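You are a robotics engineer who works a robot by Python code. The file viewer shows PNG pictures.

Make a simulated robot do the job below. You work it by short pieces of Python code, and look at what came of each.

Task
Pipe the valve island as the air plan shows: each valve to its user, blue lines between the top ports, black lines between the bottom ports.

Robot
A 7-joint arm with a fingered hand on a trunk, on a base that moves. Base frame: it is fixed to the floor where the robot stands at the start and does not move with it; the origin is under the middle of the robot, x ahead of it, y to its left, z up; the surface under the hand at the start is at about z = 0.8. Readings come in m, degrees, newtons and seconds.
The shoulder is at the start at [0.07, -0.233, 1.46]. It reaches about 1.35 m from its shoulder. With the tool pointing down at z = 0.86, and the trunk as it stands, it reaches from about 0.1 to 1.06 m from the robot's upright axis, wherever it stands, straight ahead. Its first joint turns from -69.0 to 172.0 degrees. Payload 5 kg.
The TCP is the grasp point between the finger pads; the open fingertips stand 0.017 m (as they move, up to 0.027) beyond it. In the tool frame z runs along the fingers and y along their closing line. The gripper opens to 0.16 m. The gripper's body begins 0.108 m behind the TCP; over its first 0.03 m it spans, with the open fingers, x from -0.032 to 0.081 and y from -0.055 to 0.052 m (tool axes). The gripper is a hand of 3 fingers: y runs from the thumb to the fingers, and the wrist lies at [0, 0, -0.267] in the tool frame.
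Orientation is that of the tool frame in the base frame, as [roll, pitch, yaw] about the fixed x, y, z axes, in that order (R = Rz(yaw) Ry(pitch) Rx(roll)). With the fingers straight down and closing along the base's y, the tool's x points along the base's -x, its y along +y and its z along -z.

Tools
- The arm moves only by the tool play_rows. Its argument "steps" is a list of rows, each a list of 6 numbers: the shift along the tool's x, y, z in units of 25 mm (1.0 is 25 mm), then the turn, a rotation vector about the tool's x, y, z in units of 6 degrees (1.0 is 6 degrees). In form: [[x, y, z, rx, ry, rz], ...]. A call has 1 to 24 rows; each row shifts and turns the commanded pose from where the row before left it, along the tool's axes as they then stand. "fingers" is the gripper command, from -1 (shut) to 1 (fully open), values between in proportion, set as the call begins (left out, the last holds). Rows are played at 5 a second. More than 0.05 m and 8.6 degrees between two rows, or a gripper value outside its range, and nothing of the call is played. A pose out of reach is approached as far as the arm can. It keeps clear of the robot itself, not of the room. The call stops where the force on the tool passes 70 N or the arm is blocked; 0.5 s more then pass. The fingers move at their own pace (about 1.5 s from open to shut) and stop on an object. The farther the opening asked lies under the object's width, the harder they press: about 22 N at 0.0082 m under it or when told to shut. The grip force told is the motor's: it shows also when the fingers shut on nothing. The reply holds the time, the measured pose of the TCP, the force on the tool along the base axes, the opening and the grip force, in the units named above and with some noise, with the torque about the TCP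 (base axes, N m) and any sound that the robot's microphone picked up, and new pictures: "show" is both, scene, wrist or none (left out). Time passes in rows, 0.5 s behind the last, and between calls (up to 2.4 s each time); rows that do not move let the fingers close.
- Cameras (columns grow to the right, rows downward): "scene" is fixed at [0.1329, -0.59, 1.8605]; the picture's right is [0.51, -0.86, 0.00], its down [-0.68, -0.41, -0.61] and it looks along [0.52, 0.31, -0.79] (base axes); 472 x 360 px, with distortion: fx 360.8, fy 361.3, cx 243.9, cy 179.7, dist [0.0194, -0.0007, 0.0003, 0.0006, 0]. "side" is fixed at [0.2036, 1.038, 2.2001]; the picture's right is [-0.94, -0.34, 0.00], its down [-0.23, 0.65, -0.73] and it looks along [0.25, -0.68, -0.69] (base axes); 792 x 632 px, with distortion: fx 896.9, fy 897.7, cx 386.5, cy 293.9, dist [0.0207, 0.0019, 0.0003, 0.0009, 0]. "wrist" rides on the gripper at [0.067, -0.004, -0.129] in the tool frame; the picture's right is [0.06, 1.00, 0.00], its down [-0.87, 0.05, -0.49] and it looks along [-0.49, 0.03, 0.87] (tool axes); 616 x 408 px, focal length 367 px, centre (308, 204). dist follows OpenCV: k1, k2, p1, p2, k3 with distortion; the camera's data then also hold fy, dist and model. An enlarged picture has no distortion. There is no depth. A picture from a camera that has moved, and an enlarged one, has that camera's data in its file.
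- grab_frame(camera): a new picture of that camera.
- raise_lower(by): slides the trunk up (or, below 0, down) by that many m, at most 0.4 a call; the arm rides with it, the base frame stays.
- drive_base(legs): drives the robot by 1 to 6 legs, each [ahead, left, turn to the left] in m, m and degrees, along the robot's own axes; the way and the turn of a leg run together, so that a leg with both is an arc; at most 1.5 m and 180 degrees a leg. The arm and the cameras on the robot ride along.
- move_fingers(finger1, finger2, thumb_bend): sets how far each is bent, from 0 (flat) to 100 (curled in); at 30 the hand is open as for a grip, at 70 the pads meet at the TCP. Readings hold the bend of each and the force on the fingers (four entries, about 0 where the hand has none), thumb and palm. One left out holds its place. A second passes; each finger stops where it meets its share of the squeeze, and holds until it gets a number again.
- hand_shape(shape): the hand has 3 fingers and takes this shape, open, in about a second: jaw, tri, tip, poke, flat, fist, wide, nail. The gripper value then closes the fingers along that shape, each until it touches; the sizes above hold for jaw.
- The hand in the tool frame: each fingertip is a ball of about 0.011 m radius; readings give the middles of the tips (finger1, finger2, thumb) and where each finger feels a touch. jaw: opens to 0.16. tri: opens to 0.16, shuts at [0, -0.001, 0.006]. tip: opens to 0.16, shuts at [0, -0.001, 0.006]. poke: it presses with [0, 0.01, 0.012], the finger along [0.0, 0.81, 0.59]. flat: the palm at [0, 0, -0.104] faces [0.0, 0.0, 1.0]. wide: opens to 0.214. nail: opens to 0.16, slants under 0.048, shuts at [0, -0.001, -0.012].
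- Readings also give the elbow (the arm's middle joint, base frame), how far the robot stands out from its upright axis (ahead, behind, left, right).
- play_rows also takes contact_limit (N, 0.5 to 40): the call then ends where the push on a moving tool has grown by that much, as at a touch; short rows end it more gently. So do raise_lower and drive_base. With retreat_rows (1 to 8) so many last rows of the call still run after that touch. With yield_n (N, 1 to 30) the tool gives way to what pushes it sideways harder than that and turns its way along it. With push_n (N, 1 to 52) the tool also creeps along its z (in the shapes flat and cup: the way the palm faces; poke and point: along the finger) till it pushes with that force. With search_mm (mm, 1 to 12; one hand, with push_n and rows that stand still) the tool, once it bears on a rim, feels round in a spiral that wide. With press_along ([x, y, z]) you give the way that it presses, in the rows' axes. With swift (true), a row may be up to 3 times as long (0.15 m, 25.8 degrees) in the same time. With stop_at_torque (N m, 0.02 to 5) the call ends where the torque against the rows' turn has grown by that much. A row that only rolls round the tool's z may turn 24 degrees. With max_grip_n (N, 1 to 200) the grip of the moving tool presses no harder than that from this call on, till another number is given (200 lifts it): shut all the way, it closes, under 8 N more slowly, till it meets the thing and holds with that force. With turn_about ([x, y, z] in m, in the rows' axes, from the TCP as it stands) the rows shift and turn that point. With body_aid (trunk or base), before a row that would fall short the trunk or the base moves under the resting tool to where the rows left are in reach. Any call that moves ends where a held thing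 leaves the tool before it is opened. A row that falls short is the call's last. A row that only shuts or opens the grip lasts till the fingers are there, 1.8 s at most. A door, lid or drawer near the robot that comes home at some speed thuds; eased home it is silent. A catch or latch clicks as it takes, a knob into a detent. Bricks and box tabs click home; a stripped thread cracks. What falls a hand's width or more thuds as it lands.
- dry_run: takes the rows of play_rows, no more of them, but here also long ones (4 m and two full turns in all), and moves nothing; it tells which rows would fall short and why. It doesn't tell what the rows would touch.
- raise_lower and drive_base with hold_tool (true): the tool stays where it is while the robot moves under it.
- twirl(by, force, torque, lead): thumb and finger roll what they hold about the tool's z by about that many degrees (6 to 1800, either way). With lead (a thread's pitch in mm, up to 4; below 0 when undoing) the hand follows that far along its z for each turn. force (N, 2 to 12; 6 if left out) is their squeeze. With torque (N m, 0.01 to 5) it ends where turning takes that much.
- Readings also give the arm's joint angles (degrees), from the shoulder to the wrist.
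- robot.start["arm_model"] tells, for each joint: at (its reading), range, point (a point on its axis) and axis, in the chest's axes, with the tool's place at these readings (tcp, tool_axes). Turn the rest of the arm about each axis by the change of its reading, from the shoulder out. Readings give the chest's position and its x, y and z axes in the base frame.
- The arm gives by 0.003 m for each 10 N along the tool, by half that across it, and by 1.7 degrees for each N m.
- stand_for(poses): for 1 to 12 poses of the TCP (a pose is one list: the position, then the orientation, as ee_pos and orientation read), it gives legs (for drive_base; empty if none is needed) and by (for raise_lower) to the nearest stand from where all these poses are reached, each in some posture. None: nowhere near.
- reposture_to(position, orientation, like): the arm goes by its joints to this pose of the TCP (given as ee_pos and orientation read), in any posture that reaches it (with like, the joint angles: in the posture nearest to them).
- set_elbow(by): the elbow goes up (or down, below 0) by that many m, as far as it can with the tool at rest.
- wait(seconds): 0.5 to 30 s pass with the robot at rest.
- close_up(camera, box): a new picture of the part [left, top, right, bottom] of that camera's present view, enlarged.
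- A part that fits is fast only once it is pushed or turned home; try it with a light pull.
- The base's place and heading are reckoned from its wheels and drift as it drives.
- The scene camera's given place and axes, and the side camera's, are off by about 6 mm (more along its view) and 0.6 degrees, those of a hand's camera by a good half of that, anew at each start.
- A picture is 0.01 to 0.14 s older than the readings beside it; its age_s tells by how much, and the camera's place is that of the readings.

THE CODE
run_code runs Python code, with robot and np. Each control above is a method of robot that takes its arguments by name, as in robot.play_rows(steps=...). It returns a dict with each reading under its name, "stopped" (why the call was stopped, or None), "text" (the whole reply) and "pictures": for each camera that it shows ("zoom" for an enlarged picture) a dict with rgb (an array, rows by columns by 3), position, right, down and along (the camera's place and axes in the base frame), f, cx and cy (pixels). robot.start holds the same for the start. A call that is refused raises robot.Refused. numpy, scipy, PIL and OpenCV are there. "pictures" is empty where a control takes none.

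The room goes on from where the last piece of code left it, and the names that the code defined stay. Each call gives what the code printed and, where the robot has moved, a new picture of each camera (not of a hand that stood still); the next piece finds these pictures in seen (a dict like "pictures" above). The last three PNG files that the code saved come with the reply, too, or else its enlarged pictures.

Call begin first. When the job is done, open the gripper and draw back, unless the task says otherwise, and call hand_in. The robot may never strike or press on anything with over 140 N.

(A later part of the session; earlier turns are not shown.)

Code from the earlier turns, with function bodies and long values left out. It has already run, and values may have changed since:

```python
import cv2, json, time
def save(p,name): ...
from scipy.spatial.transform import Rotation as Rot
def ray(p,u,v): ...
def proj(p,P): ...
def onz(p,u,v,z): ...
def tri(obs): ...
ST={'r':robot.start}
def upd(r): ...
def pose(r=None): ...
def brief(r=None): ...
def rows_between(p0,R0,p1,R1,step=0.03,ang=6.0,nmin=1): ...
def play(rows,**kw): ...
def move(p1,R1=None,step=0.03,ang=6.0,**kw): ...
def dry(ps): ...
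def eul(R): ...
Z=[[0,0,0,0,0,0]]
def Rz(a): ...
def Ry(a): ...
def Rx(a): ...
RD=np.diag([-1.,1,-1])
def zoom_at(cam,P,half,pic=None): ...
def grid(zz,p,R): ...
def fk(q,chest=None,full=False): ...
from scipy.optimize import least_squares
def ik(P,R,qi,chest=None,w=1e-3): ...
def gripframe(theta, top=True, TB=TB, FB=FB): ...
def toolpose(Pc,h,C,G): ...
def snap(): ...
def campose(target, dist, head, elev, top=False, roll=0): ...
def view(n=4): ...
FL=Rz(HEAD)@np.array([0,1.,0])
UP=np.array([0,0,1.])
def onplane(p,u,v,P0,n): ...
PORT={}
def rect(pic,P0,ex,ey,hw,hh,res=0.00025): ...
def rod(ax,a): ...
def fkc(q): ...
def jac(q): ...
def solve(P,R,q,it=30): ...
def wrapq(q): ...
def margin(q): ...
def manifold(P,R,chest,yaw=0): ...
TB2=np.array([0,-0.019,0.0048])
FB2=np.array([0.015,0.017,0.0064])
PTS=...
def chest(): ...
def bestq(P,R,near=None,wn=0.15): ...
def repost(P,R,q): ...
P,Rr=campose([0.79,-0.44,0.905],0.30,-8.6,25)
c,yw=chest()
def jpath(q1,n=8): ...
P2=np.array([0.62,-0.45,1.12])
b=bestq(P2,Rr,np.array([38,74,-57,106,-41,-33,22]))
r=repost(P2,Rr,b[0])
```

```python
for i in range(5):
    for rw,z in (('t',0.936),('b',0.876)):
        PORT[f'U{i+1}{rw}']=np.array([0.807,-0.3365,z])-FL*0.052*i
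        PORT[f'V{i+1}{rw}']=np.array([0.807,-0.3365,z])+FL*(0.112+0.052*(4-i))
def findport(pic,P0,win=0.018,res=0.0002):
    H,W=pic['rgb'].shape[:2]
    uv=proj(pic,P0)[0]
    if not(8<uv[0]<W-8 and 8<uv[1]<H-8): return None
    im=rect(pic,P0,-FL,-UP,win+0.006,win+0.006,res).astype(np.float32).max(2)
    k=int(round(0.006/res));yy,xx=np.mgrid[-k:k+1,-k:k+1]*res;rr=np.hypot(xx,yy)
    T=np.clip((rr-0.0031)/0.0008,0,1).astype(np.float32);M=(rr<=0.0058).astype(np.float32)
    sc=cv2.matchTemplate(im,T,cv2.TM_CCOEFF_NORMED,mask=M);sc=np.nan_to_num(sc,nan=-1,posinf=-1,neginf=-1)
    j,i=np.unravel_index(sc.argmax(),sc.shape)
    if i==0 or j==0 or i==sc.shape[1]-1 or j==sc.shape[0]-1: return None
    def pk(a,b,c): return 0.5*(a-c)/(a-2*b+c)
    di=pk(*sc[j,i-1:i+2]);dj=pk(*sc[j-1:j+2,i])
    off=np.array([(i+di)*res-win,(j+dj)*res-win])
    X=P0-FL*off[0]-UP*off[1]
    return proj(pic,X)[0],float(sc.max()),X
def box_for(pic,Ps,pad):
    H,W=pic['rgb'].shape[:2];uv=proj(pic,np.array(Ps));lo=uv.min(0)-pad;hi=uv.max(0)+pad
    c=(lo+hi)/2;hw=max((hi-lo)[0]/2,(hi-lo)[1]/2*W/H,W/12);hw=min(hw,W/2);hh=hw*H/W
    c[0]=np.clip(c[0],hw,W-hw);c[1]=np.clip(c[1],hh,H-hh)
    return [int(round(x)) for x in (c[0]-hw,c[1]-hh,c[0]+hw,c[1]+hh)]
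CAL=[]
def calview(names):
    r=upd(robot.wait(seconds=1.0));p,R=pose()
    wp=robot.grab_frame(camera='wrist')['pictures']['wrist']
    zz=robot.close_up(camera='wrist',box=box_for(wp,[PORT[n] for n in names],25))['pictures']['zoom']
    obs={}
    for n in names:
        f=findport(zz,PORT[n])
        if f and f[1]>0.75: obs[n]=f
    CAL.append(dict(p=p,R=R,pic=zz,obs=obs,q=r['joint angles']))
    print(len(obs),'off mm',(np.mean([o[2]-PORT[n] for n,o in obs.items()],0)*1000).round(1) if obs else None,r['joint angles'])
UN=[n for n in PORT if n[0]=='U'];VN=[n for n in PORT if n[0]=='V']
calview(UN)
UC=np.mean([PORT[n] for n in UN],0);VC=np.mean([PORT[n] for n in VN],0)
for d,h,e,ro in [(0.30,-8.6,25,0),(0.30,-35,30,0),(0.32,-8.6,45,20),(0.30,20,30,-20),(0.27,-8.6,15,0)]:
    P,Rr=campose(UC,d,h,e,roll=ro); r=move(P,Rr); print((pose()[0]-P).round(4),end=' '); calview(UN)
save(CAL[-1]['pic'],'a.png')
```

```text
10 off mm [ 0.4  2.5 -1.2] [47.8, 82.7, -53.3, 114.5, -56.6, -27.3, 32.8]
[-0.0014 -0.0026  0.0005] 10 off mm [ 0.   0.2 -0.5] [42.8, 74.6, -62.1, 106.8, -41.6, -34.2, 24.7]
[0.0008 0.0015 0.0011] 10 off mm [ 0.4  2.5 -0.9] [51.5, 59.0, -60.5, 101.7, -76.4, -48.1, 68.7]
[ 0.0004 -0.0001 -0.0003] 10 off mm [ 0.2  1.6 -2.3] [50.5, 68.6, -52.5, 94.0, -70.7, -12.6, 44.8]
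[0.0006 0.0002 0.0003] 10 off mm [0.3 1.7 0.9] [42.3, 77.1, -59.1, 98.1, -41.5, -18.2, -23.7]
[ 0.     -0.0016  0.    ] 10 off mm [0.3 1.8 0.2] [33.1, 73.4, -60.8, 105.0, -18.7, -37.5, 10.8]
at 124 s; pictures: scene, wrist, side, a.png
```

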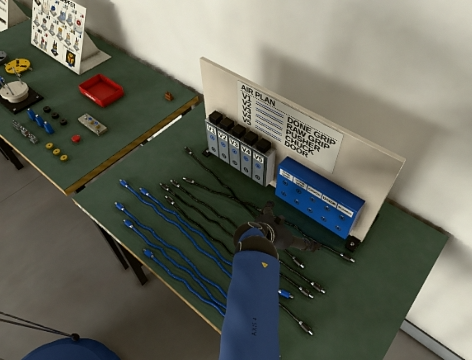

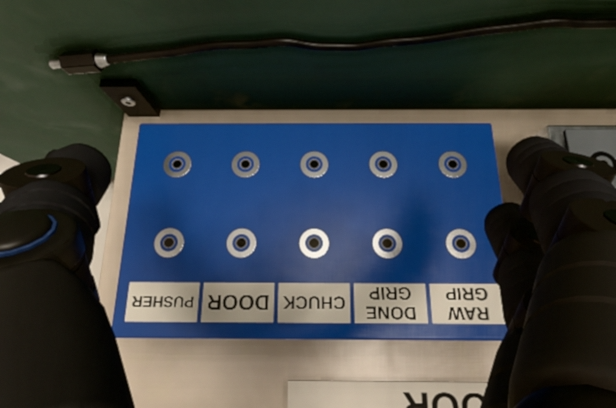

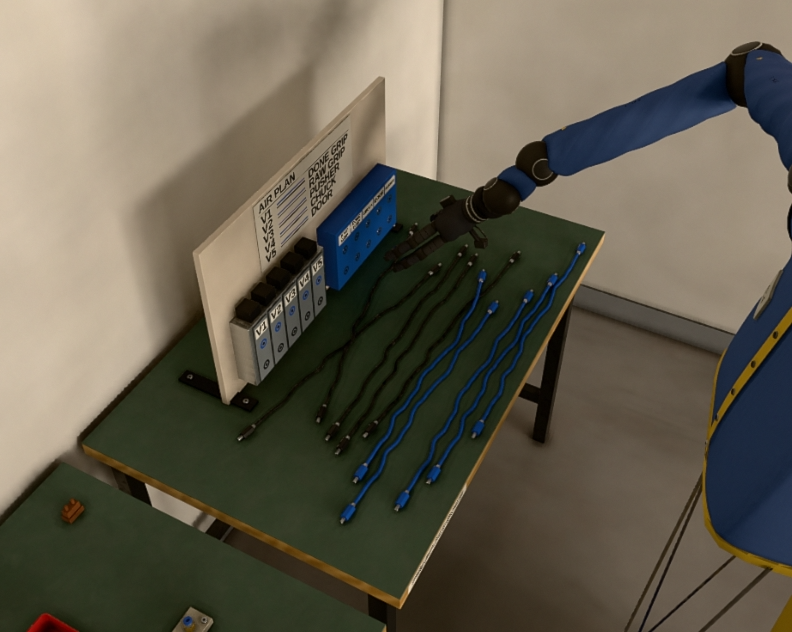

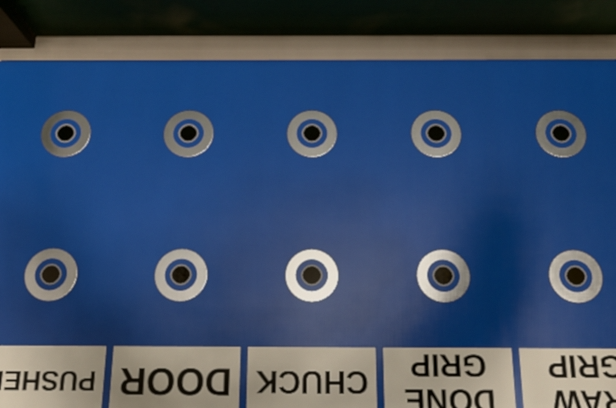

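```python
for d,h,e,ro in [(0.30,-8.6,25,0),(0.30,-30,30,0),(0.33,-8.6,48,-25),(0.30,25,30,25),(0.30,10,40,-40),(0.27,-8.6,15,0)]:
    P,Rr=campose(VC,d,h,e,roll=ro); r=move(P,Rr); print((pose()[0]-P).round(4),end=' '); calview(VN)
save(CAL[-1]['pic'],'a.png')
def camM(pic): return np.array(pic['position']),np.stack([pic['right'],pic['down'],pic['along']],1)
rel=[(c['R'].T@(camM(c['pic'])[0]-c['p']),c['R'].T@camM(c['pic'])[1]) for c in CAL]
print(np.array([x[0] for x in rel])*1000)
def gridP(g):
    o=g[:3];hd=g[3];du,dv,gap,dn=g[4:8];fl=Rz(hd)@np.array([0,1.,0]);fn=Rz(hd)@np.array([1.,0,0]);out={}
    for i in range(5):
        for rw,z in (('t',dv),('b',0)):
            out[f'U{i+1}{rw}']=o-fl*du*i+UP*z
            out[f'V{i+1}{rw}']=o+fl*(gap+du*(4-i))+UP*z+fn*dn
    return out
def corr(pic,x):
    c,M=camM(pic);q=dict(pic);M2=M@Rot.from_rotvec(x[3:6]).as_matrix()
    q['position']=c+M@x[:3];q['right'],q['down'],q['along']=M2.T
    return q
def res(x):
    PP=gridP(x[6:14]);out=[]
    for k,c in enumerate(CAL):
        d=x[14+6*k:20+6*k]
        q=corr(corr(c['pic'],x[:6]),d)
        for n,o in c['obs'].items(): out+=list((proj(q,PP[n])[0]-o[0])/0.3)
        out+=list(d[:3]/0.0005)+list(d[3:]/0.001)
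    return np.array(out+list(x[:3]/0.004)+list(x[3:6]/0.007))
x0=np.r_[np.zeros(6),PORT['U1b'],-8.6,0.052,0.06,0.112,0,np.zeros(6*len(CAL))]
s=least_squares(res,x0,x_scale='jac');x=s.x
print('cam',x[:3]*1000,np.degrees(x[3:6]),'grid',x[6:14],'rms',np.sqrt(np.mean(s.fun**2)))
print((x[14:].reshape(-1,6)*1000).round(2))
print(np.sqrt(np.diag(np.linalg.inv(s.jac.T@s.jac)))[:14]*1000)
```

```text
[-0.001  -0.0004  0.0025] 10 off mm [ 0.4  2.5 -2.8] [46.7, 44.5, -57.8, 108.6, -72.7, -58.7, 50.7]
[ 0.0021  0.0012 -0.0017] 10 off mm [-0.1 -0.4 -2.1] [75.5, 33.3, -93.1, 98.6, -84.5, -44.1, 100.0]
[-0.0007 -0.001   0.0025] 10 off mm [ 0.4  2.7 -6.4] [97.1, 32.8, -116.9, 97.9, -74.0, -14.9, 57.1]
[ 0.0002  0.0002 -0.0015] 10 off mm [ 0.4  3.  -2.8] [82.1, 60.2, -108.9, 99.1, -30.7, -2.2, 31.8]
[-0.0003  0.0024 -0.0006] 10 off mm [ 0.4  2.9 -1.9] [93.2, 38.9, -119.9, 104.5, -63.0, -36.7, 26.2]
[-0.0006 -0.0024 -0.0004] 10 off mm [ 0.3  2.  -1.6] [78.7, 45.5, -114.1, 107.8, -33.2, -57.4, 53.5]
[[  66.1485   -2.3573 -130.8868]
 [  65.3182   -3.478  -129.414 ]
 [  66.5924   -1.6725 -128.66  ]
 [  65.5656   -3.8518 -128.7008]
 [  65.9365   -5.5642 -130.7614]
 [  65.132    -3.8468 -130.2903]
 [  67.6061   -2.8157 -129.3213]
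 [  65.7803   -4.7013 -130.3508]
 [  67.3591   -2.5406 -127.3046]
 [  67.2641   -4.6406 -129.6783]
 [  66.5325   -6.608  -128.7594]
 [  65.2381   -4.1407 -129.0069]]
cam [ 0.9431 -0.1279 -0.8034] [0.0288 0.0018 0.1662] grid [ 0.8063 -0.3337  0.8751 -8.23    0.0521  0.0601  0.1117 -0.0007] rms 0.46396665441805196
[[-0.68  0.12  0.44 -0.47 -1.06 -0.56]
 [ 1.1  -0.23 -0.41  0.18  1.39 -1.09]
 [-0.82  0.03  0.47 -0.09 -0.38  0.1 ]
 [ 0.38  0.49 -0.6  -0.22  0.03  0.71]
 [ 0.5  -0.44  0.71  0.87  0.26 -0.71]
 [-0.11 -0.71  0.06  0.74  0.04  0.29]
 [-0.53  0.41  0.53 -0.54 -0.59  0.27]
 [ 0.44 -0.67  0.35  0.39  0.99 -0.75]
 [-1.    1.07 -0.49 -1.12 -1.1   0.39]
 [ 0.5  -0.12  0.51  0.1   0.36  0.3 ]
 [ 0.44 -0.03 -0.72  0.29  0.27  0.12]
 [-0.19  0.08 -0.87 -0.12 -0.2   0.98]]
[ 0.551   0.528   1.1049  0.814   1.4075  0.8415  0.5414  0.579   0.6549 91.1858  0.1759  0.2081  0.8     0.6043]
at 143 s; pictures: scene, wrist, side, a.png
```

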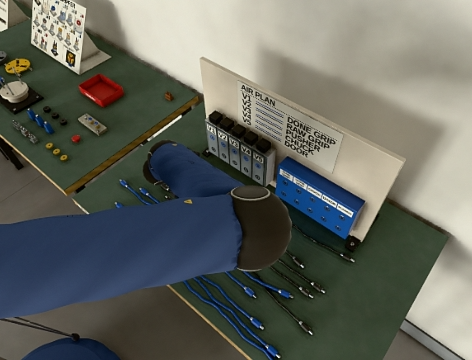

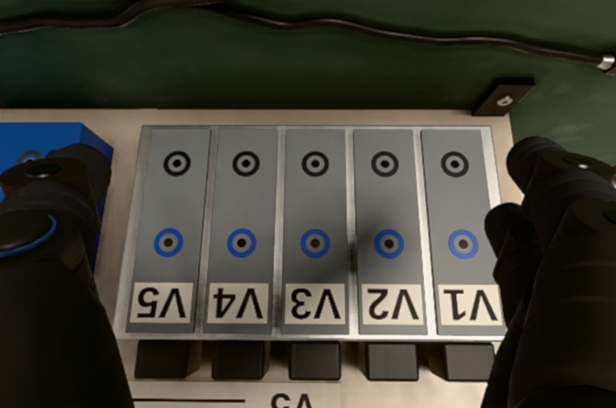

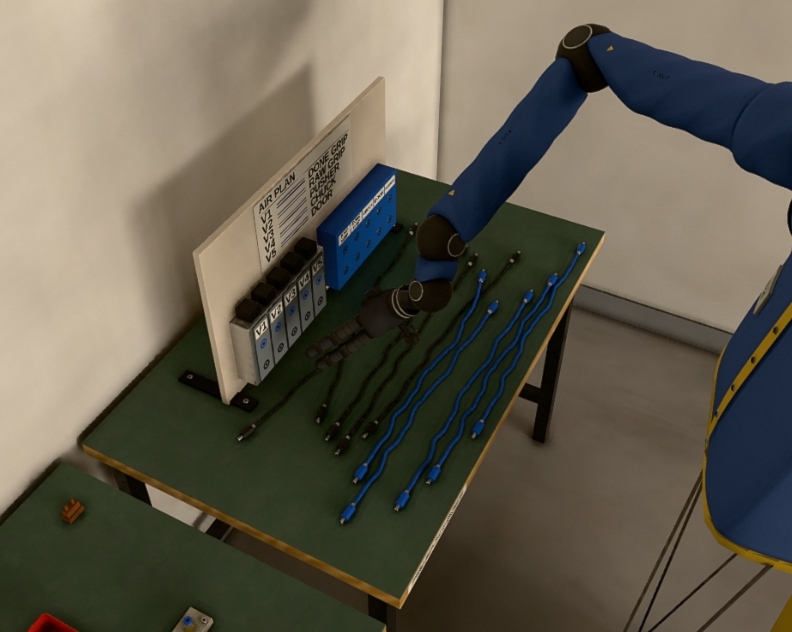

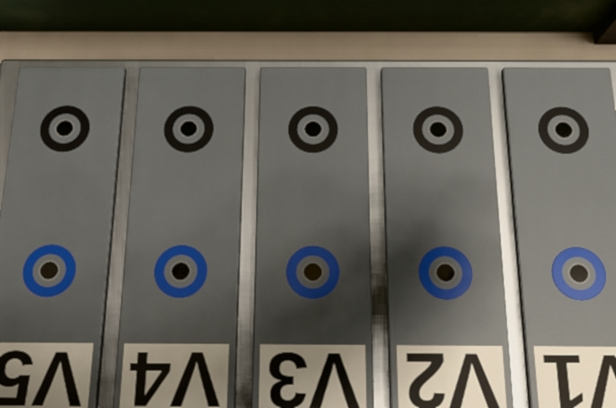

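```python
XC=x[:6].copy();g=x[6:14].copy();g[4]=0.052;g[5]=0.06;g[6]=0.112;PORT=gridP(g);HEAD=g[3]
FN=Rz(HEAD)@np.array([1.,0,0]);FL=Rz(HEAD)@np.array([0,1.,0])
CAMp0=np.mean([a for a,b in rel],0);CAMR0=Rot.from_matrix(np.array([b for a,b in rel])).mean().as_matrix()
CAMp=CAMp0+CAMR0@XC[:3];CAMR=CAMR0@Rot.from_rotvec(XC[3:]).as_matrix();print(CAMp,CAMp0)
print('rot noise deg',np.degrees(np.std([Rot.from_matrix(b@CAMR0.T).as_rotvec() for a,b in rel],0)))
EST={}
def meas(r=None):
    r=r or ST['r']
    return np.array(r['ee_pos'],float),Rot.from_euler('xyz',r['orientation'],degrees=True).as_matrix()
def pose(r=None): return EST['p'].copy(),EST['R'].copy()
def fuse(pm,Rm,k=None):
    dp=pm-EST['p'];dr=Rot.from_matrix(Rm@EST['R'].T).as_rotvec()
    if np.linalg.norm(dp)>0.0055 or np.degrees(np.linalg.norm(dr))>1.2: EST['n']=0
    EST['n']=min(EST['n']+1,5);k=1/EST['n']
    EST['p']=EST['p']+k*dp;EST['R']=Rot.from_rotvec(k*dr).as_matrix()@EST['R']
def reset():
    EST['p'],EST['R']=meas();EST['n']=1
reset()
def play(rows,**kw):
    r=None
    for i in range(0,len(rows),24):
        ch=rows[i:i+24]
        r=upd(robot.play_rows(steps=ch,**kw))
        if r['stopped'] or any(k in kw for k in('push_n','yield_n','search_mm')):
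            reset()
            if r['stopped']: print('STOPPED:',r['stopped']);break
        else:
            for a in ch:
                EST['p']=EST['p']+EST['R']@np.array(a[:3])*0.025;EST['R']=EST['R']@Rot.from_rotvec(np.radians(np.array(a[3:])*6)).as_matrix()
            if np.abs(np.array(ch)).sum()>0: fuse(*meas())
    return r
def repost(P,R,q):
    r=upd(robot.reposture_to(position=[float(x) for x in P],orientation=eul(R),like=[float(x) for x in q]))
    EST['p'],EST['R'],EST['n']=np.array(P,float),R.copy(),1;fuse(*meas());return r
LASTC={'c':None}
def wfix(pic):
    # puts the filtered tool pose and the fitted mount into a wrist picture
    c,M=camM(pic)
    if LASTC['c'] is None or np.linalg.norm(c-LASTC['c'])>1e-5:
        U,_,Vt=np.linalg.svd(M@CAMR0.T);Rm=U@Vt;fuse(c-Rm@CAMp0,Rm);LASTC['c']=c
    p,R=pose();q=dict(pic);q['position']=p+R@CAMp;q['right'],q['down'],q['along']=(R@CAMR).T
    return q
def wgrab(): return wfix(robot.grab_frame(camera='wrist')['pictures']['wrist'])
def wzoom(box): return wfix(robot.close_up(camera='wrist',box=box)['pictures']['zoom'])
SV=[]
for T in [(0.68,0.08,0.8),(0.5,0.1,0.8),(0.55,-0.2,0.8),(0.42,-0.53,0.8),(0.62,-0.53,0.8)]:
    P,Rr=campose(T,0.42,HEAD,75);print(dry([(P,Rr)])[:60]);r=move(P,Rr);brief();SV.append(wgrab())
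save(np.hstack([SV[0]['rgb'],SV[1]['rgb']]),'a.png');save(SV[2],'b.png');save(np.hstack([SV[3]['rgb'],SV[4]['rgb']]),'c.png')
```

```text
[ 0.0668 -0.0029 -0.1301] [ 0.0662 -0.0039 -0.1294]
rot noise deg [0.0641 0.0582 0.0733]
every row is in reach
fingertips at the last pose, as now be
t 145.0 p [0.6033, 0.0908, 1.0635] o [-179.2, -14.2, 168.3] F [0.2, 0.8, -0.1] gap 0.158 g 0.0 q [98.7, 23.2, -113.5, 95.5, -71.9, 19.8, 82.9] stop None
every row is in reach
fingertips at the last pose, as now be
t 146.6 p [0.4252, 0.1097, 1.0637] o [-179.3, -14.0, 168.3] F [-0.3, 0.2, -0.1] gap 0.158 g 0.0 q [97.0, 27.2, -110.4, 119.8, -69.7, 10.7, 102.9] stop None
every row is in reach
fingertips at the last pose, as now be
t 149.2 p [0.4758, -0.1916, 1.0634] o [-179.4, -14.9, 168.4] F [0.3, -0.3, 0.0] gap 0.158 g 0.0 q [104.0, 53.3, -120.4, 114.6, -74.9, 13.3, 70.1] stop None
would fall short: row 2 (row 2: joint 3, 5 at its end (1 is 
t 152.1 p [0.357, -0.4941, 1.062] o [-179.0, -14.4, 168.3] F [0.3, 0.2, -0.7] gap 0.158 g 0.1 q [131.1, 80.6, -147.3, 110.1, -84.4, 7.9, 37.2] stop None
every row is in reach
fingertips at the last pose, as now be
t 154.0 p [0.5464, -0.5189, 1.0656] o [-179.0, -14.4, 168.3] F [0.6, -0.5, -0.4] gap 0.158 g 0.0 q [113.8, 60.6, -139.1, 84.2, -76.3, 20.5, 29.7] stop None
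at 154 s; pictures: scene, wrist, side, a.png, b.png, c.png
```

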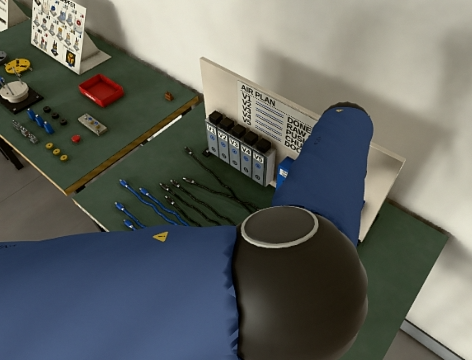

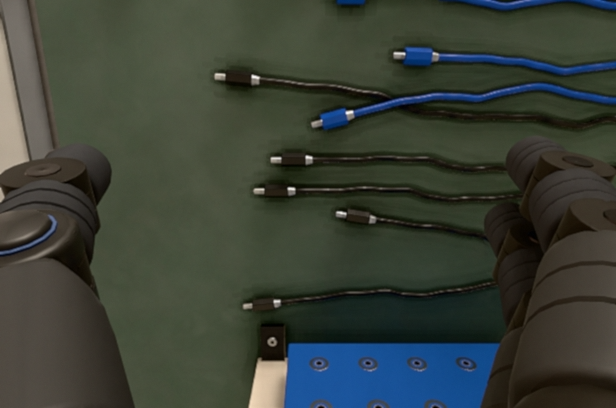

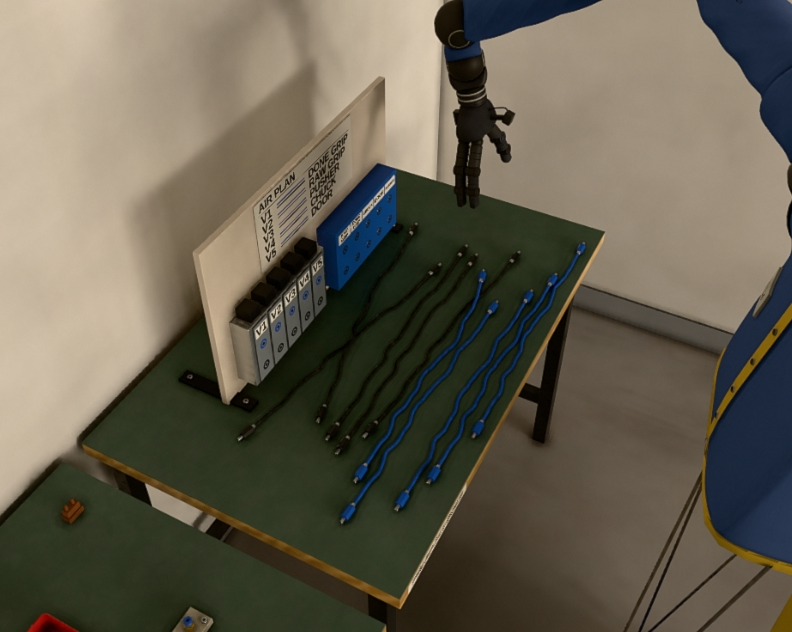

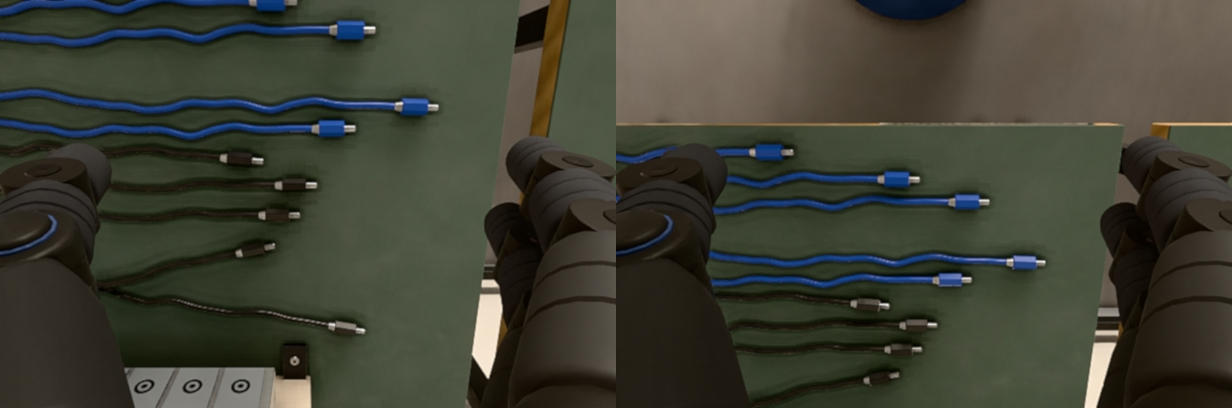

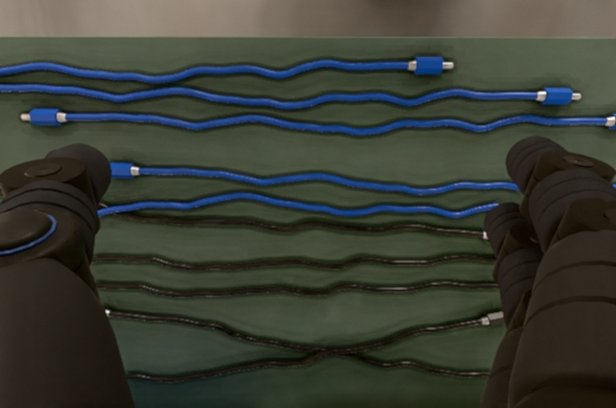

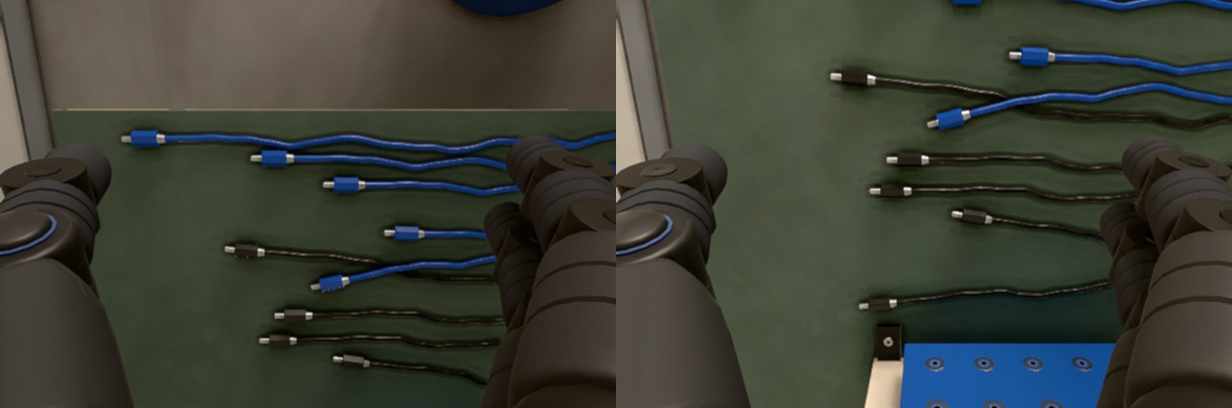

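```python
for a,b in [((438,107),(429,263)),((356,128),(355,280)),((317,185),(321,325)),((375,30),(373,202))]: print(tri([(SV[0],*a),(SV[1],*b)]))
for a,b in [((225,249),(215,76)),((384,232),(393,55)),((274,315),(270,159)),((259,340),(253,190))]: print(tri([(SV[3],*a),(SV[4],*b)]))
z1=wzoom([370,20,473,88]);z2=wzoom([235,140,338,208])
ZP=0.8075
c1=onz(z1,308,204,ZP);c2=onz(z2,308,204,ZP)
a=rect(z1,c1,FL,FN,0.05,0.03,0.0001);b=rect(z2,c2,FL,FN,0.05,0.03,0.0001)
save(np.vstack([a,b]),'a.png')
```

```text
(array([0.5928, 0.2326, 0.8034]), [0.0004, 0.0004])
(array([0.602 , 0.1435, 0.8039]), [0.0009, 0.0009])
(array([0.6587, 0.0939, 0.8013]), [0.0003, 0.0003])
(array([0.5084, 0.1738, 0.8034]), [0.0002, 0.0002])
(array([ 0.4701, -0.6053,  0.8081]), [0.0006, 0.0006])
(array([ 0.476 , -0.4215,  0.8062]), [0.0, 0.0])
(array([ 0.5625, -0.5634,  0.8091]), [0.0004, 0.0004])
(array([ 0.5936, -0.5875,  0.8101]), [0.0002, 0.0002])
at 154 s; pictures: a.png
```

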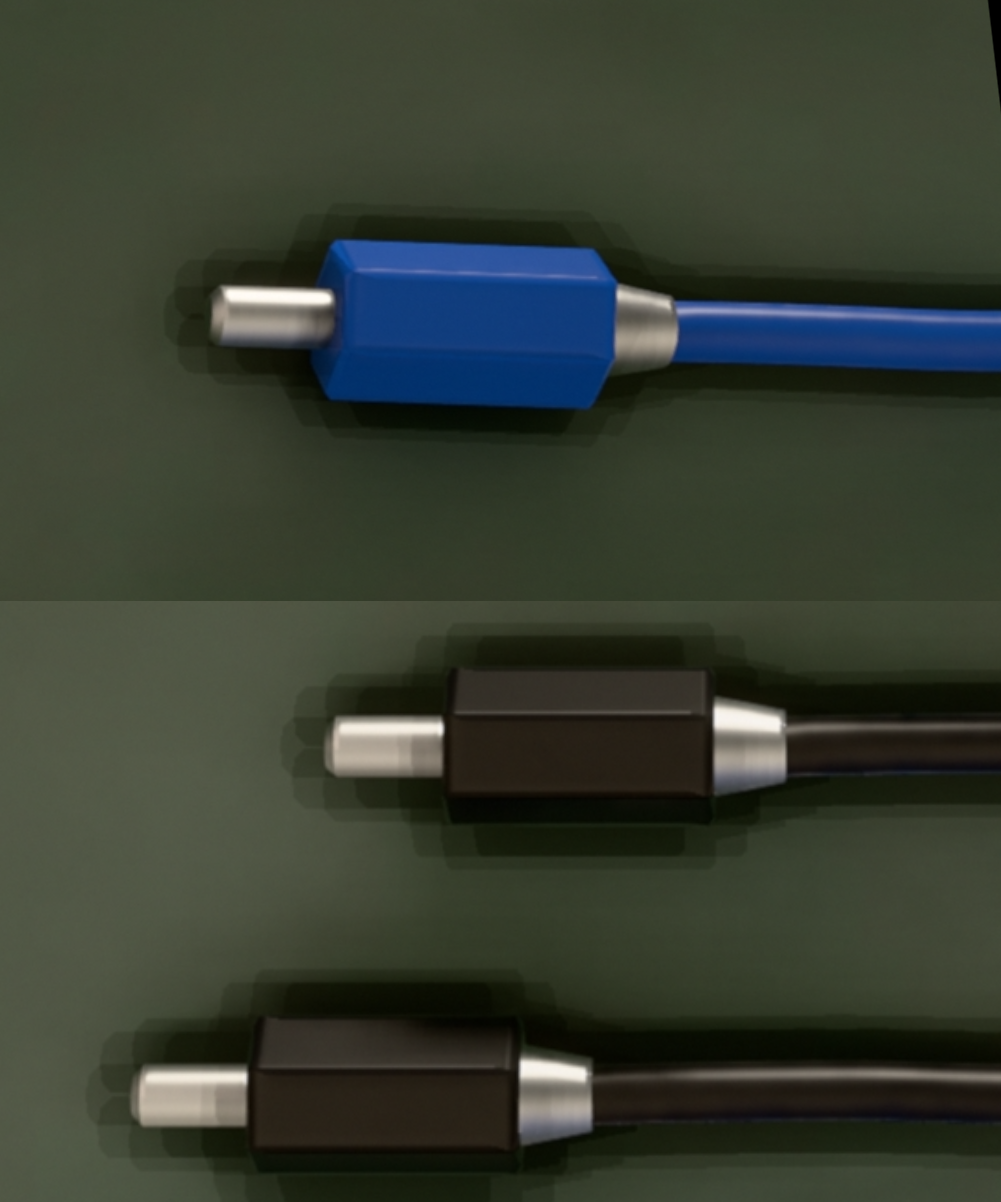

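```python
C,G=gripframe(36,False,TB2,FB2)
P,Rr=toolpose([0.62,-0.3,1.02],10,C,G)
b=bestq(P,Rr,np.array([46,57,-68,90,-32,-35,35]));print(b);print(jpath(b[0]))
r=repost(P,Rr,b[0]);brief()
r=play(Z*10,fingers=-0.78); print(r['fingertips'],r['bend'])
for i in range(4):
    r=upd(robot.move_fingers(finger2=100)); print(r['fingertips'],r['bend'],r['finger forces'])
    if r['bend'][1]>=99: break
r=upd(robot.wait(seconds=1));print(r['fingertips'],r['bend'],r['finger forces'])
p,R=pose()
save(zoom_at('side',p-R[:,2]*0.04,70),'a.png')
```

```text
(array([ 29.6025,  73.0234, -42.5908, 115.3036, -47.5553, -26.6846,  31.7262]), array([ 0.0743, -0.6121,  1.3577]), np.float64(28.696371296208724))
[[ 0.5448 -0.5141  1.0708]
 [ 0.5627 -0.4404  1.011 ]
 [ 0.5752 -0.3749  0.9706]
 [ 0.5858 -0.3233  0.9498]
 [ 0.5962 -0.2898  0.9471]
 [ 0.6065 -0.2759  0.96  ]
 [ 0.6154 -0.2803  0.986 ]
 [ 0.6212 -0.2988  1.0232]]
t 161.1 p [0.6238, -0.3012, 1.0284] o [162.2, 31.8, 163.3] F [0.0, 0.1, 1.0] gap 0.158 g 0.1 q [30.3, 72.8, -41.8, 115.8, -49.4, -27.1, 32.3] stop None
[[0.0155, 0.0189, 0.0061], [-0.0152, 0.0183, 0.0057], [0.0001, -0.0208, 0.0035]] [66.0, 66.0, 65.0]
[[0.0155, 0.0189, 0.0061], [-0.0144, -0.0143, -0.0118], [0.0003, -0.0237, 0.0052]] [66.0, 82.0, 65.0] [0.1, 0.0, 0.0, 0.0, 0.1, 0.0]
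[[0.0155, 0.0189, 0.0061], [-0.0158, -0.0183, -0.0178], [0.0003, -0.0237, 0.0052]] [66.0, 84.0, 65.0] [0.0, 0.0, 0.0, 0.1, 0.1, 0.0]
[[0.0155, 0.0189, 0.0061], [-0.0153, -0.0198, -0.0215], [0.0003, -0.0237, 0.0052]] [66.0, 87.0, 65.0] [0.0, 0.1, 0.0, 0.1, 0.1, 0.0]
[[0.0155, 0.0189, 0.0061], [-0.0149, -0.0253, -0.0403], [-0.0002, -0.0208, 0.0054]] [66.0, 95.0, 39.0] [0.0, 0.1, 0.2, 0.1, 0.0, 0.0]
[[0.0155, 0.0189, 0.0061], [-0.0156, -0.0251, -0.0514], [-0.0002, -0.0208, 0.0054]] [66.0, 100.0, 38.0] [0.0, 0.1, 0.1, 0.0, 0.1, 0.0]
at 172 s; pictures: scene, wrist, side, a.png
```

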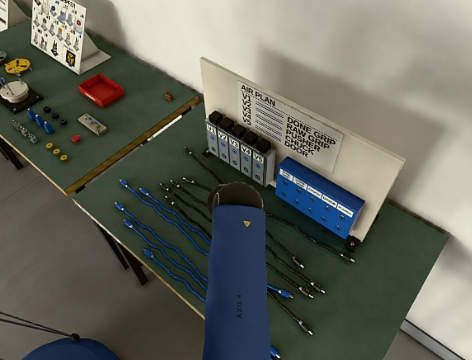

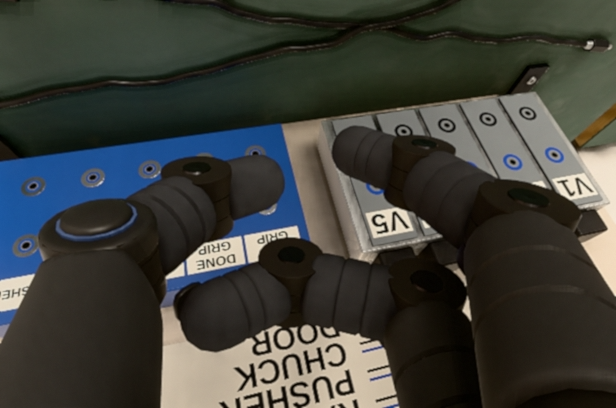

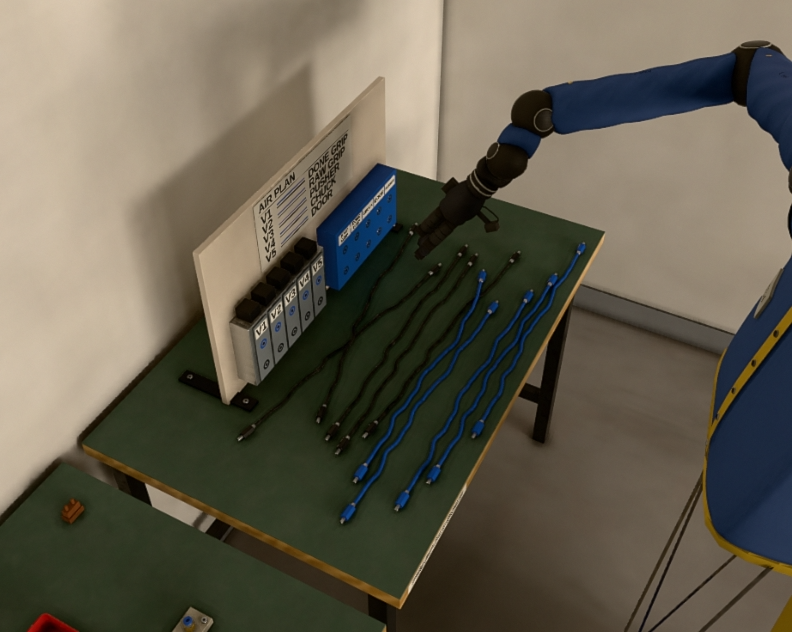

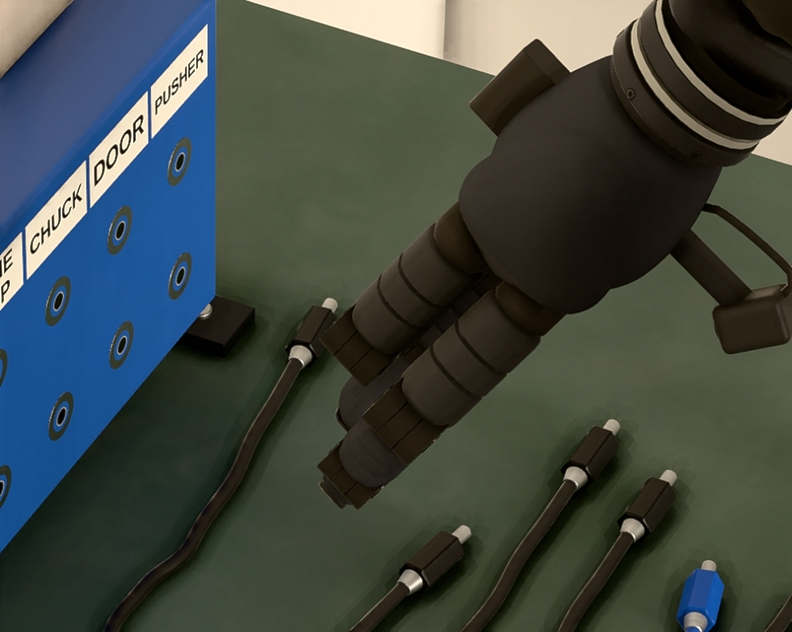

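```python
TB2=np.array([0,-0.0208,0.0054]);FB2=np.array([0.015,0.0125,0.0058])
C,G=gripframe(36,False,TB2,FB2);print(C,G)
print({k:tuple((G.T@(np.array(pt)-C)*1000).round(0).astype(int).tolist()) for k,pt in PTS.items()})
def plugparts(roll=0):
    t=np.linspace(0,2*np.pi,24,endpoint=False);h=np.radians(roll+np.arange(6)*60)
    ring=lambda a,r,t:np.stack([np.full(len(t),a),r*np.cos(t),r*np.sin(t)],1)
    return dict(stem=np.vstack([ring(0,.003,t),ring(.011,.003,t),ring(.012,.0023,t)]),body=np.vstack([ring(0,.008,h),ring(-.026,.008,h)]),cone=np.vstack([ring(-.026,.005,t),ring(-.033,.0035,t)]))
def overlay(pic,O,Rp,roll=0,im=None,col=(255,255,0)):
    im=pic['rgb'].copy() if im is None else im
    for k,v in plugparts(roll).items():
        uv=proj(pic,O+v@Rp.T)-0.5;hl=cv2.convexHull((uv*16).astype(np.int32))
        cv2.polylines(im,[hl],True,col,1,cv2.LINE_AA,4)
    return im
tip=onz(SV[0],275,246,0.805);rear=onz(SV[0],237,254,0.805);d=tip-rear;h=np.degrees(np.arctan2(d[1],d[0]));print(tip,rear,h)
O=tip-Rz(h)[:,0]*0.012
Pc=O-Rz(h)[:,0]*0.018
P,Rr=toolpose(Pc+UP*0.07,h,C,G)
print(dry([(P+UP*0.08,Rr),(P,Rr)]))
r=upd(robot.move_fingers(finger1=62))
r=move(P+UP*0.08,Rr);brief();r=move(P,Rr);brief()
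wp=wgrab();zz=wzoom(box_for(wp,[O+UP*0.02,O-UP*0.02],50));save(overlay(zz,O,Rz(h)),'a.png')
```

```text
[ 0.0075 -0.0041  0.0056] [[-0.7403  0.4107 -0.5323]
 [ 0.3264  0.9117  0.2495]
 [ 0.5878  0.011  -0.809 ]]
{'cam': (-123, 23, 77), 'camh': (-124, 34, 53), 'wrist': (-153, -2, 226), 'f2k': (3, 28, 59), 'f2k2': (-6, -9, 43), 'tk': (-37, -45, 31), 'tk2': (-16, -34, 10), 'f1k': (-17, 54, 51), 'f1k2': (-1, 41, 19)}
[0.723  0.0356 0.805 ] [ 0.7265 -0.0103  0.805 ] 94.35319411859095
every row is in reach
fingertips at the last pose, as now bent (base frame): [[0.702, 0.005, 0.876], [0.757, -0.017, 0.928], [0.744, 0.006, 0.875]]
t 176.0 p [0.7266, 0.0087, 0.9645] o [162.5, 32.4, -114.9] F [0.0, 0.3, 0.0] gap 0.0342 g 0.1 q [61.2, 38.5, -67.0, 77.5, -71.9, 9.5, -37.9] stop None
t 177.0 p [0.7254, 0.0094, 0.8839] o [162.9, 32.1, -114.7] F [-0.4, 0.7, -0.2] gap 0.0342 g 0.0 q [57.7, 36.1, -69.2, 71.6, -67.9, 8.8, -43.3] stop None
at 177 s; pictures: scene, wrist, side, a.png
```

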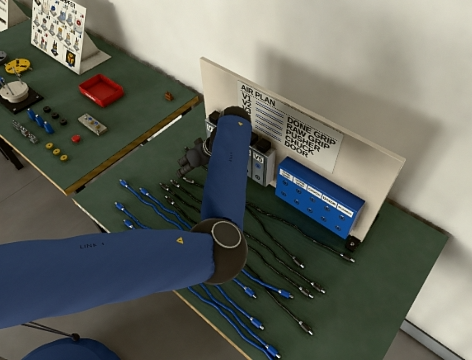

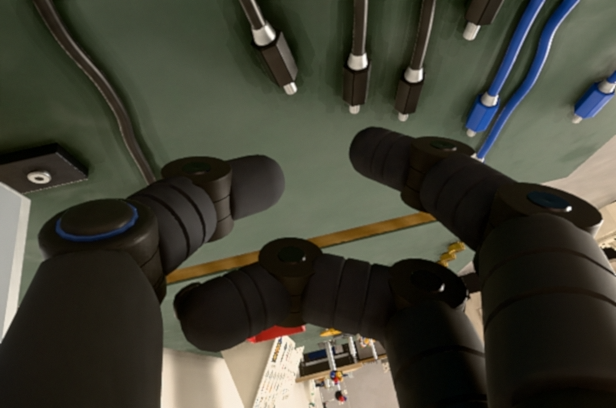

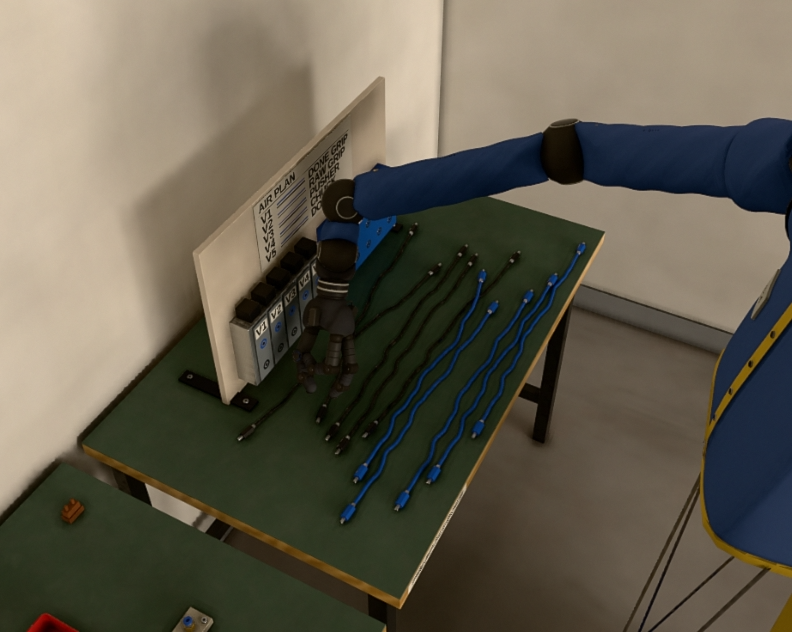

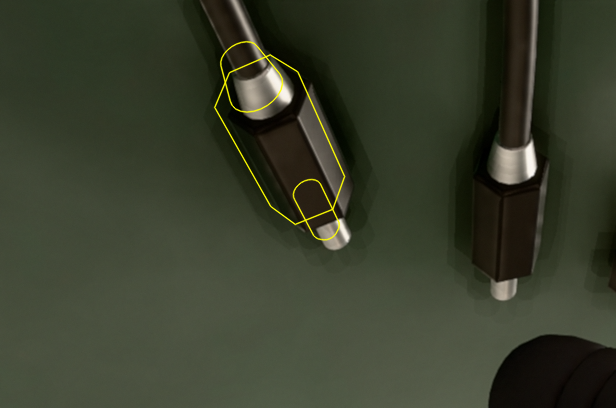

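```python
from scipy.optimize import minimize
def classes(rgb,colour):
    f=cv2.GaussianBlur(rgb.astype(np.float32),(0,0),0.8);R_,G_,B_=f[...,0],f[...,1],f[...,2]
    mx=f.max(2);mn=f.min(2);sg=lambda x:1/(1+np.exp(-np.clip(x,-30,30)))
    metal=sg((mn-85)/8)*sg((R_-G_+3)/1.5)
    if colour=='k': body=sg((R_-G_-0.5)/1.2)*sg((R_-B_+4)/2)*(1-metal)
    else: body=sg((B_-R_-15)/5)*(1-metal)
    return metal,body
def render(pic,O,Rp,roll,sc=1.0):
    H,W=pic['rgb'].shape[:2];ms={}
    pp=plugparts(roll)
    t=np.linspace(0,2*np.pi,16,endpoint=False)
    pp['hose']=np.vstack([np.stack([np.full(16,a),r*np.cos(t),r*np.sin(t)],1) for a,r in((-.033,.003),(-.045,.0036))])
    for k,v in pp.items():
        uv=proj(pic,O+v@Rp.T)-0.5;m=np.zeros((H,W),np.uint8)
        cv2.fillConvexPoly(m,cv2.convexHull((uv*16).astype(np.int32)),255,cv2.LINE_AA,4);ms[k]=m.astype(np.float32)/255
    loc=Rp.T@(pic['position']-O)
    order=['stem','body','cone','hose'] if loc[0]<-0.026 else (['hose','cone','body','stem'] if loc[0]>0 else ['hose','cone','stem','body'])
    met=np.zeros((H,W),np.float32);bod=met.copy()
    for k in order:
        m=ms[k];met=met*(1-m)+m*(k in('stem','cone'));bod=bod*(1-m)+m*(k=='body')
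    return met,bod
def fit_table(pic,O,h,colour,roll=0,wide=True):
    metal,body=classes(pic['rgb'],colour)
    def mk(x): return O+Rz(h)@np.array([x[0],x[1],0])*0.001,Rz(h+x[2])
    x=np.zeros(3)
    for blur in ((12,4,0) if wide else (4,0)):
        wm=(cv2.GaussianBlur(metal,(0,0),blur) if blur else metal)-0.35;wb=(cv2.GaussianBlur(body,(0,0),blur) if blur else body)-0.5
        def cost(x):
            m,b=render(pic,*mk(x),roll);return -(2.5*(m*wm).sum()+(b*wb).sum())/1000
        st=2.5 if blur>5 else 0.7
        s=minimize(cost,x,method='Nelder-Mead',options=dict(initial_simplex=x+np.vstack([np.zeros(3),np.diag([st,st,st*2])]),xatol=0.05,fatol=0.002));x=s.x
    m,b=render(pic,*mk(x),roll)
    return mk(x)[0],h+x[2],((m*metal).sum()/m.sum(),(b*body).sum()/b.sum())
t0=time.time();O[2]=0.807
O1,h1,sc=fit_table(zz,O,h,'k');print(O1,h1,sc,time.time()-t0)
m,b=classes(zz['rgb'],'k')
save(np.hstack([overlay(zz,O1,Rz(h1)),(np.stack([m,b,b*0],2)*255).astype(np.uint8)]),'a.png')
```

```text
[0.7223 0.0243 0.807 ] 94.05601468618137 (np.float32(0.7372703), np.float32(0.7451311)) 1.096623182296753
at 177 s; pictures: a.png
```

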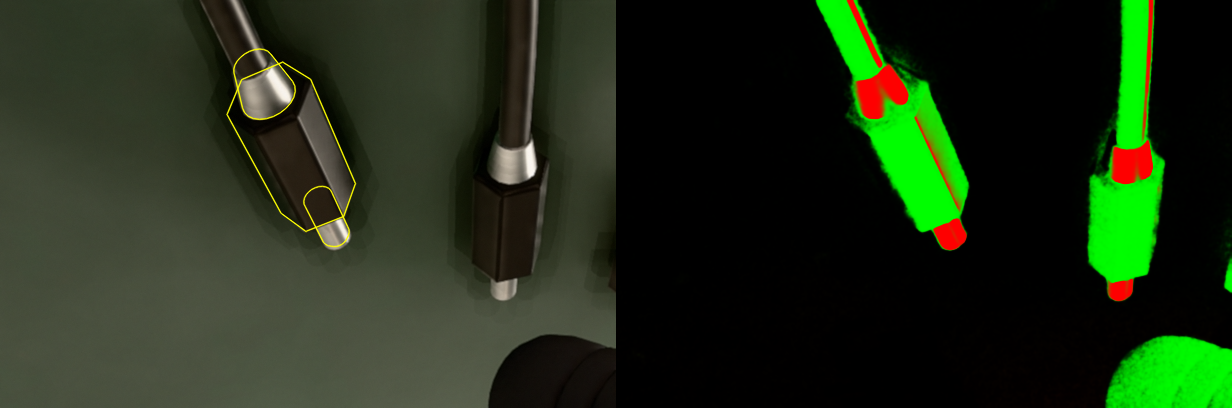

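```python
def classes(rgb,colour):
    f=cv2.GaussianBlur(rgb.astype(np.float32),(0,0),0.8);R_,G_,B_=f[...,0],f[...,1],f[...,2]
    mx=f.max(2);mn=f.min(2);sg=lambda x:1/(1+np.exp(-np.clip(x,-30,30)))
    metal=sg((mn-80)/8)*sg((R_-G_+3+0.15*np.clip(mn-100,0,200))/1.5)*sg((R_-B_+0.25*mx)/4)
    if colour=='k': body=sg((R_-G_-0.5)/1.2)*sg((R_-B_+4)/2)*(1-metal)
    else: body=sg((B_-R_-15)/5)*(1-metal)
    return metal,body
SP=0.017
def pickpose(O,h,up,side=0.0): return toolpose(O+Rz(h)@np.array([-SP,-side,up]),h,C,G)
def cpos():
    p,R=pose();return p+R@C
P,Rr=pickpose(O1,h1,0.025,0.003);r=move(P,Rr,step=0.015);brief()
wp=wgrab();zz=wzoom(box_for(wp,[O1],60));O2,h2,sc=fit_table(zz,O1,h1,'k');print(O2,h2,sc)
a=overlay(zz,O2,Rz(h2))
P,Rr=pickpose(O2,h2,0.014,0.003);r=move(P,Rr,step=0.005);print(cpos())
r=move(P-UP*0.02,Rr,step=0.001,contact_limit=2.0);brief();print(cpos(),r['finger forces'],r['fingertips']);print(r['text'])
wp=wgrab();zz=wzoom(box_for(wp,[O1],60))
save(np.hstack([a,overlay(zz,O2,Rz(h2))]),'a.png')
save(zoom_at('side',O2,66),'b.png')
```

```text
t 178.1 p [0.7239, 0.0112, 0.8408] o [163.1, 32.0, -114.9] F [0.7, -1.0, 0.2] gap 0.0342 g 0.1 q [56.1, 34.6, -70.3, 68.2, -65.6, 8.5, -45.7] stop None
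[0.7228 0.0244 0.807 ] 94.66054964013152 (np.float32(0.7481874), np.float32(0.6232631))
[0.7272 0.0077 0.8209]
STOPPED: stopped in row 11: the force on the tool changed by as much as was asked; the commanded pose now lies on the row's line, as far along as the tool got
t 181.9 p [0.7257, 0.0116, 0.8233] o [163.0, 32.0, -114.4] F [0.2, -0.3, 1.0] gap 0.0341 g 0.2 q [55.7, 33.6, -71.0, 65.8, -64.9, 9.0, -47.6] stop stopped in row 11: the force on the tool changed by as much as was asked; the commanded pose now lies on the row's line, as far along as the tool got
[0.7266 0.008  0.8138] [0.1, 0.0, 0.0, 0.0, 0.0, 0.1] [[0.0152, 0.0261, 0.0059], [-0.0156, -0.0251, -0.0514], [-0.0002, -0.0206, 0.0052]]
t: 181.9
ee_pos: [0.7257, 0.0116, 0.8233]
orientation: [163.0, 32.0, -114.4]
ft_force: [0.2, -0.3, 1.0]
ft_torque: [0.01, 0.0, 0.01]
finger_gap: 0.0341
grasp_force: 0.2
shape: fingers
bend: [62.0, 100.0, 38.0]
finger forces: [0.1, 0.0, 0.0, 0.0, 0.0, 0.1]
fingertips: [[0.0152, 0.0261, 0.0059], [-0.0156, -0.0251, -0.0514], [-0.0002, -0.0206, 0.0052]]
joint angles: [55.7, 33.6, -71.0, 65.8, -64.9, 9.0, -47.6]
elbow: [0.3608, -0.3626, 1.2365]
joints allow a turn about the tool's z of: [230.0, -170.0]
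trunk travel left (down, up): [-0.891, 0.049]
robot x, y, heading: [-0.1194, 0.1555, 0.0]
stands out: [0.919, 0.28, 0.28, 0.614]
chest position: [-0.1114, 0.1469, 1.5005]
chest axes: [[1.0, 0.0024, -0.0049], [-0.0023, 1.0, 0.004], [0.0049, -0.004, 1.0]]
stopped in row 11: the force on the tool changed by as much as was asked; the commanded pose now lies on the row's line, as far along as the tool got
at 182 s; pictures: scene, wrist, side, a.png, b.png
```

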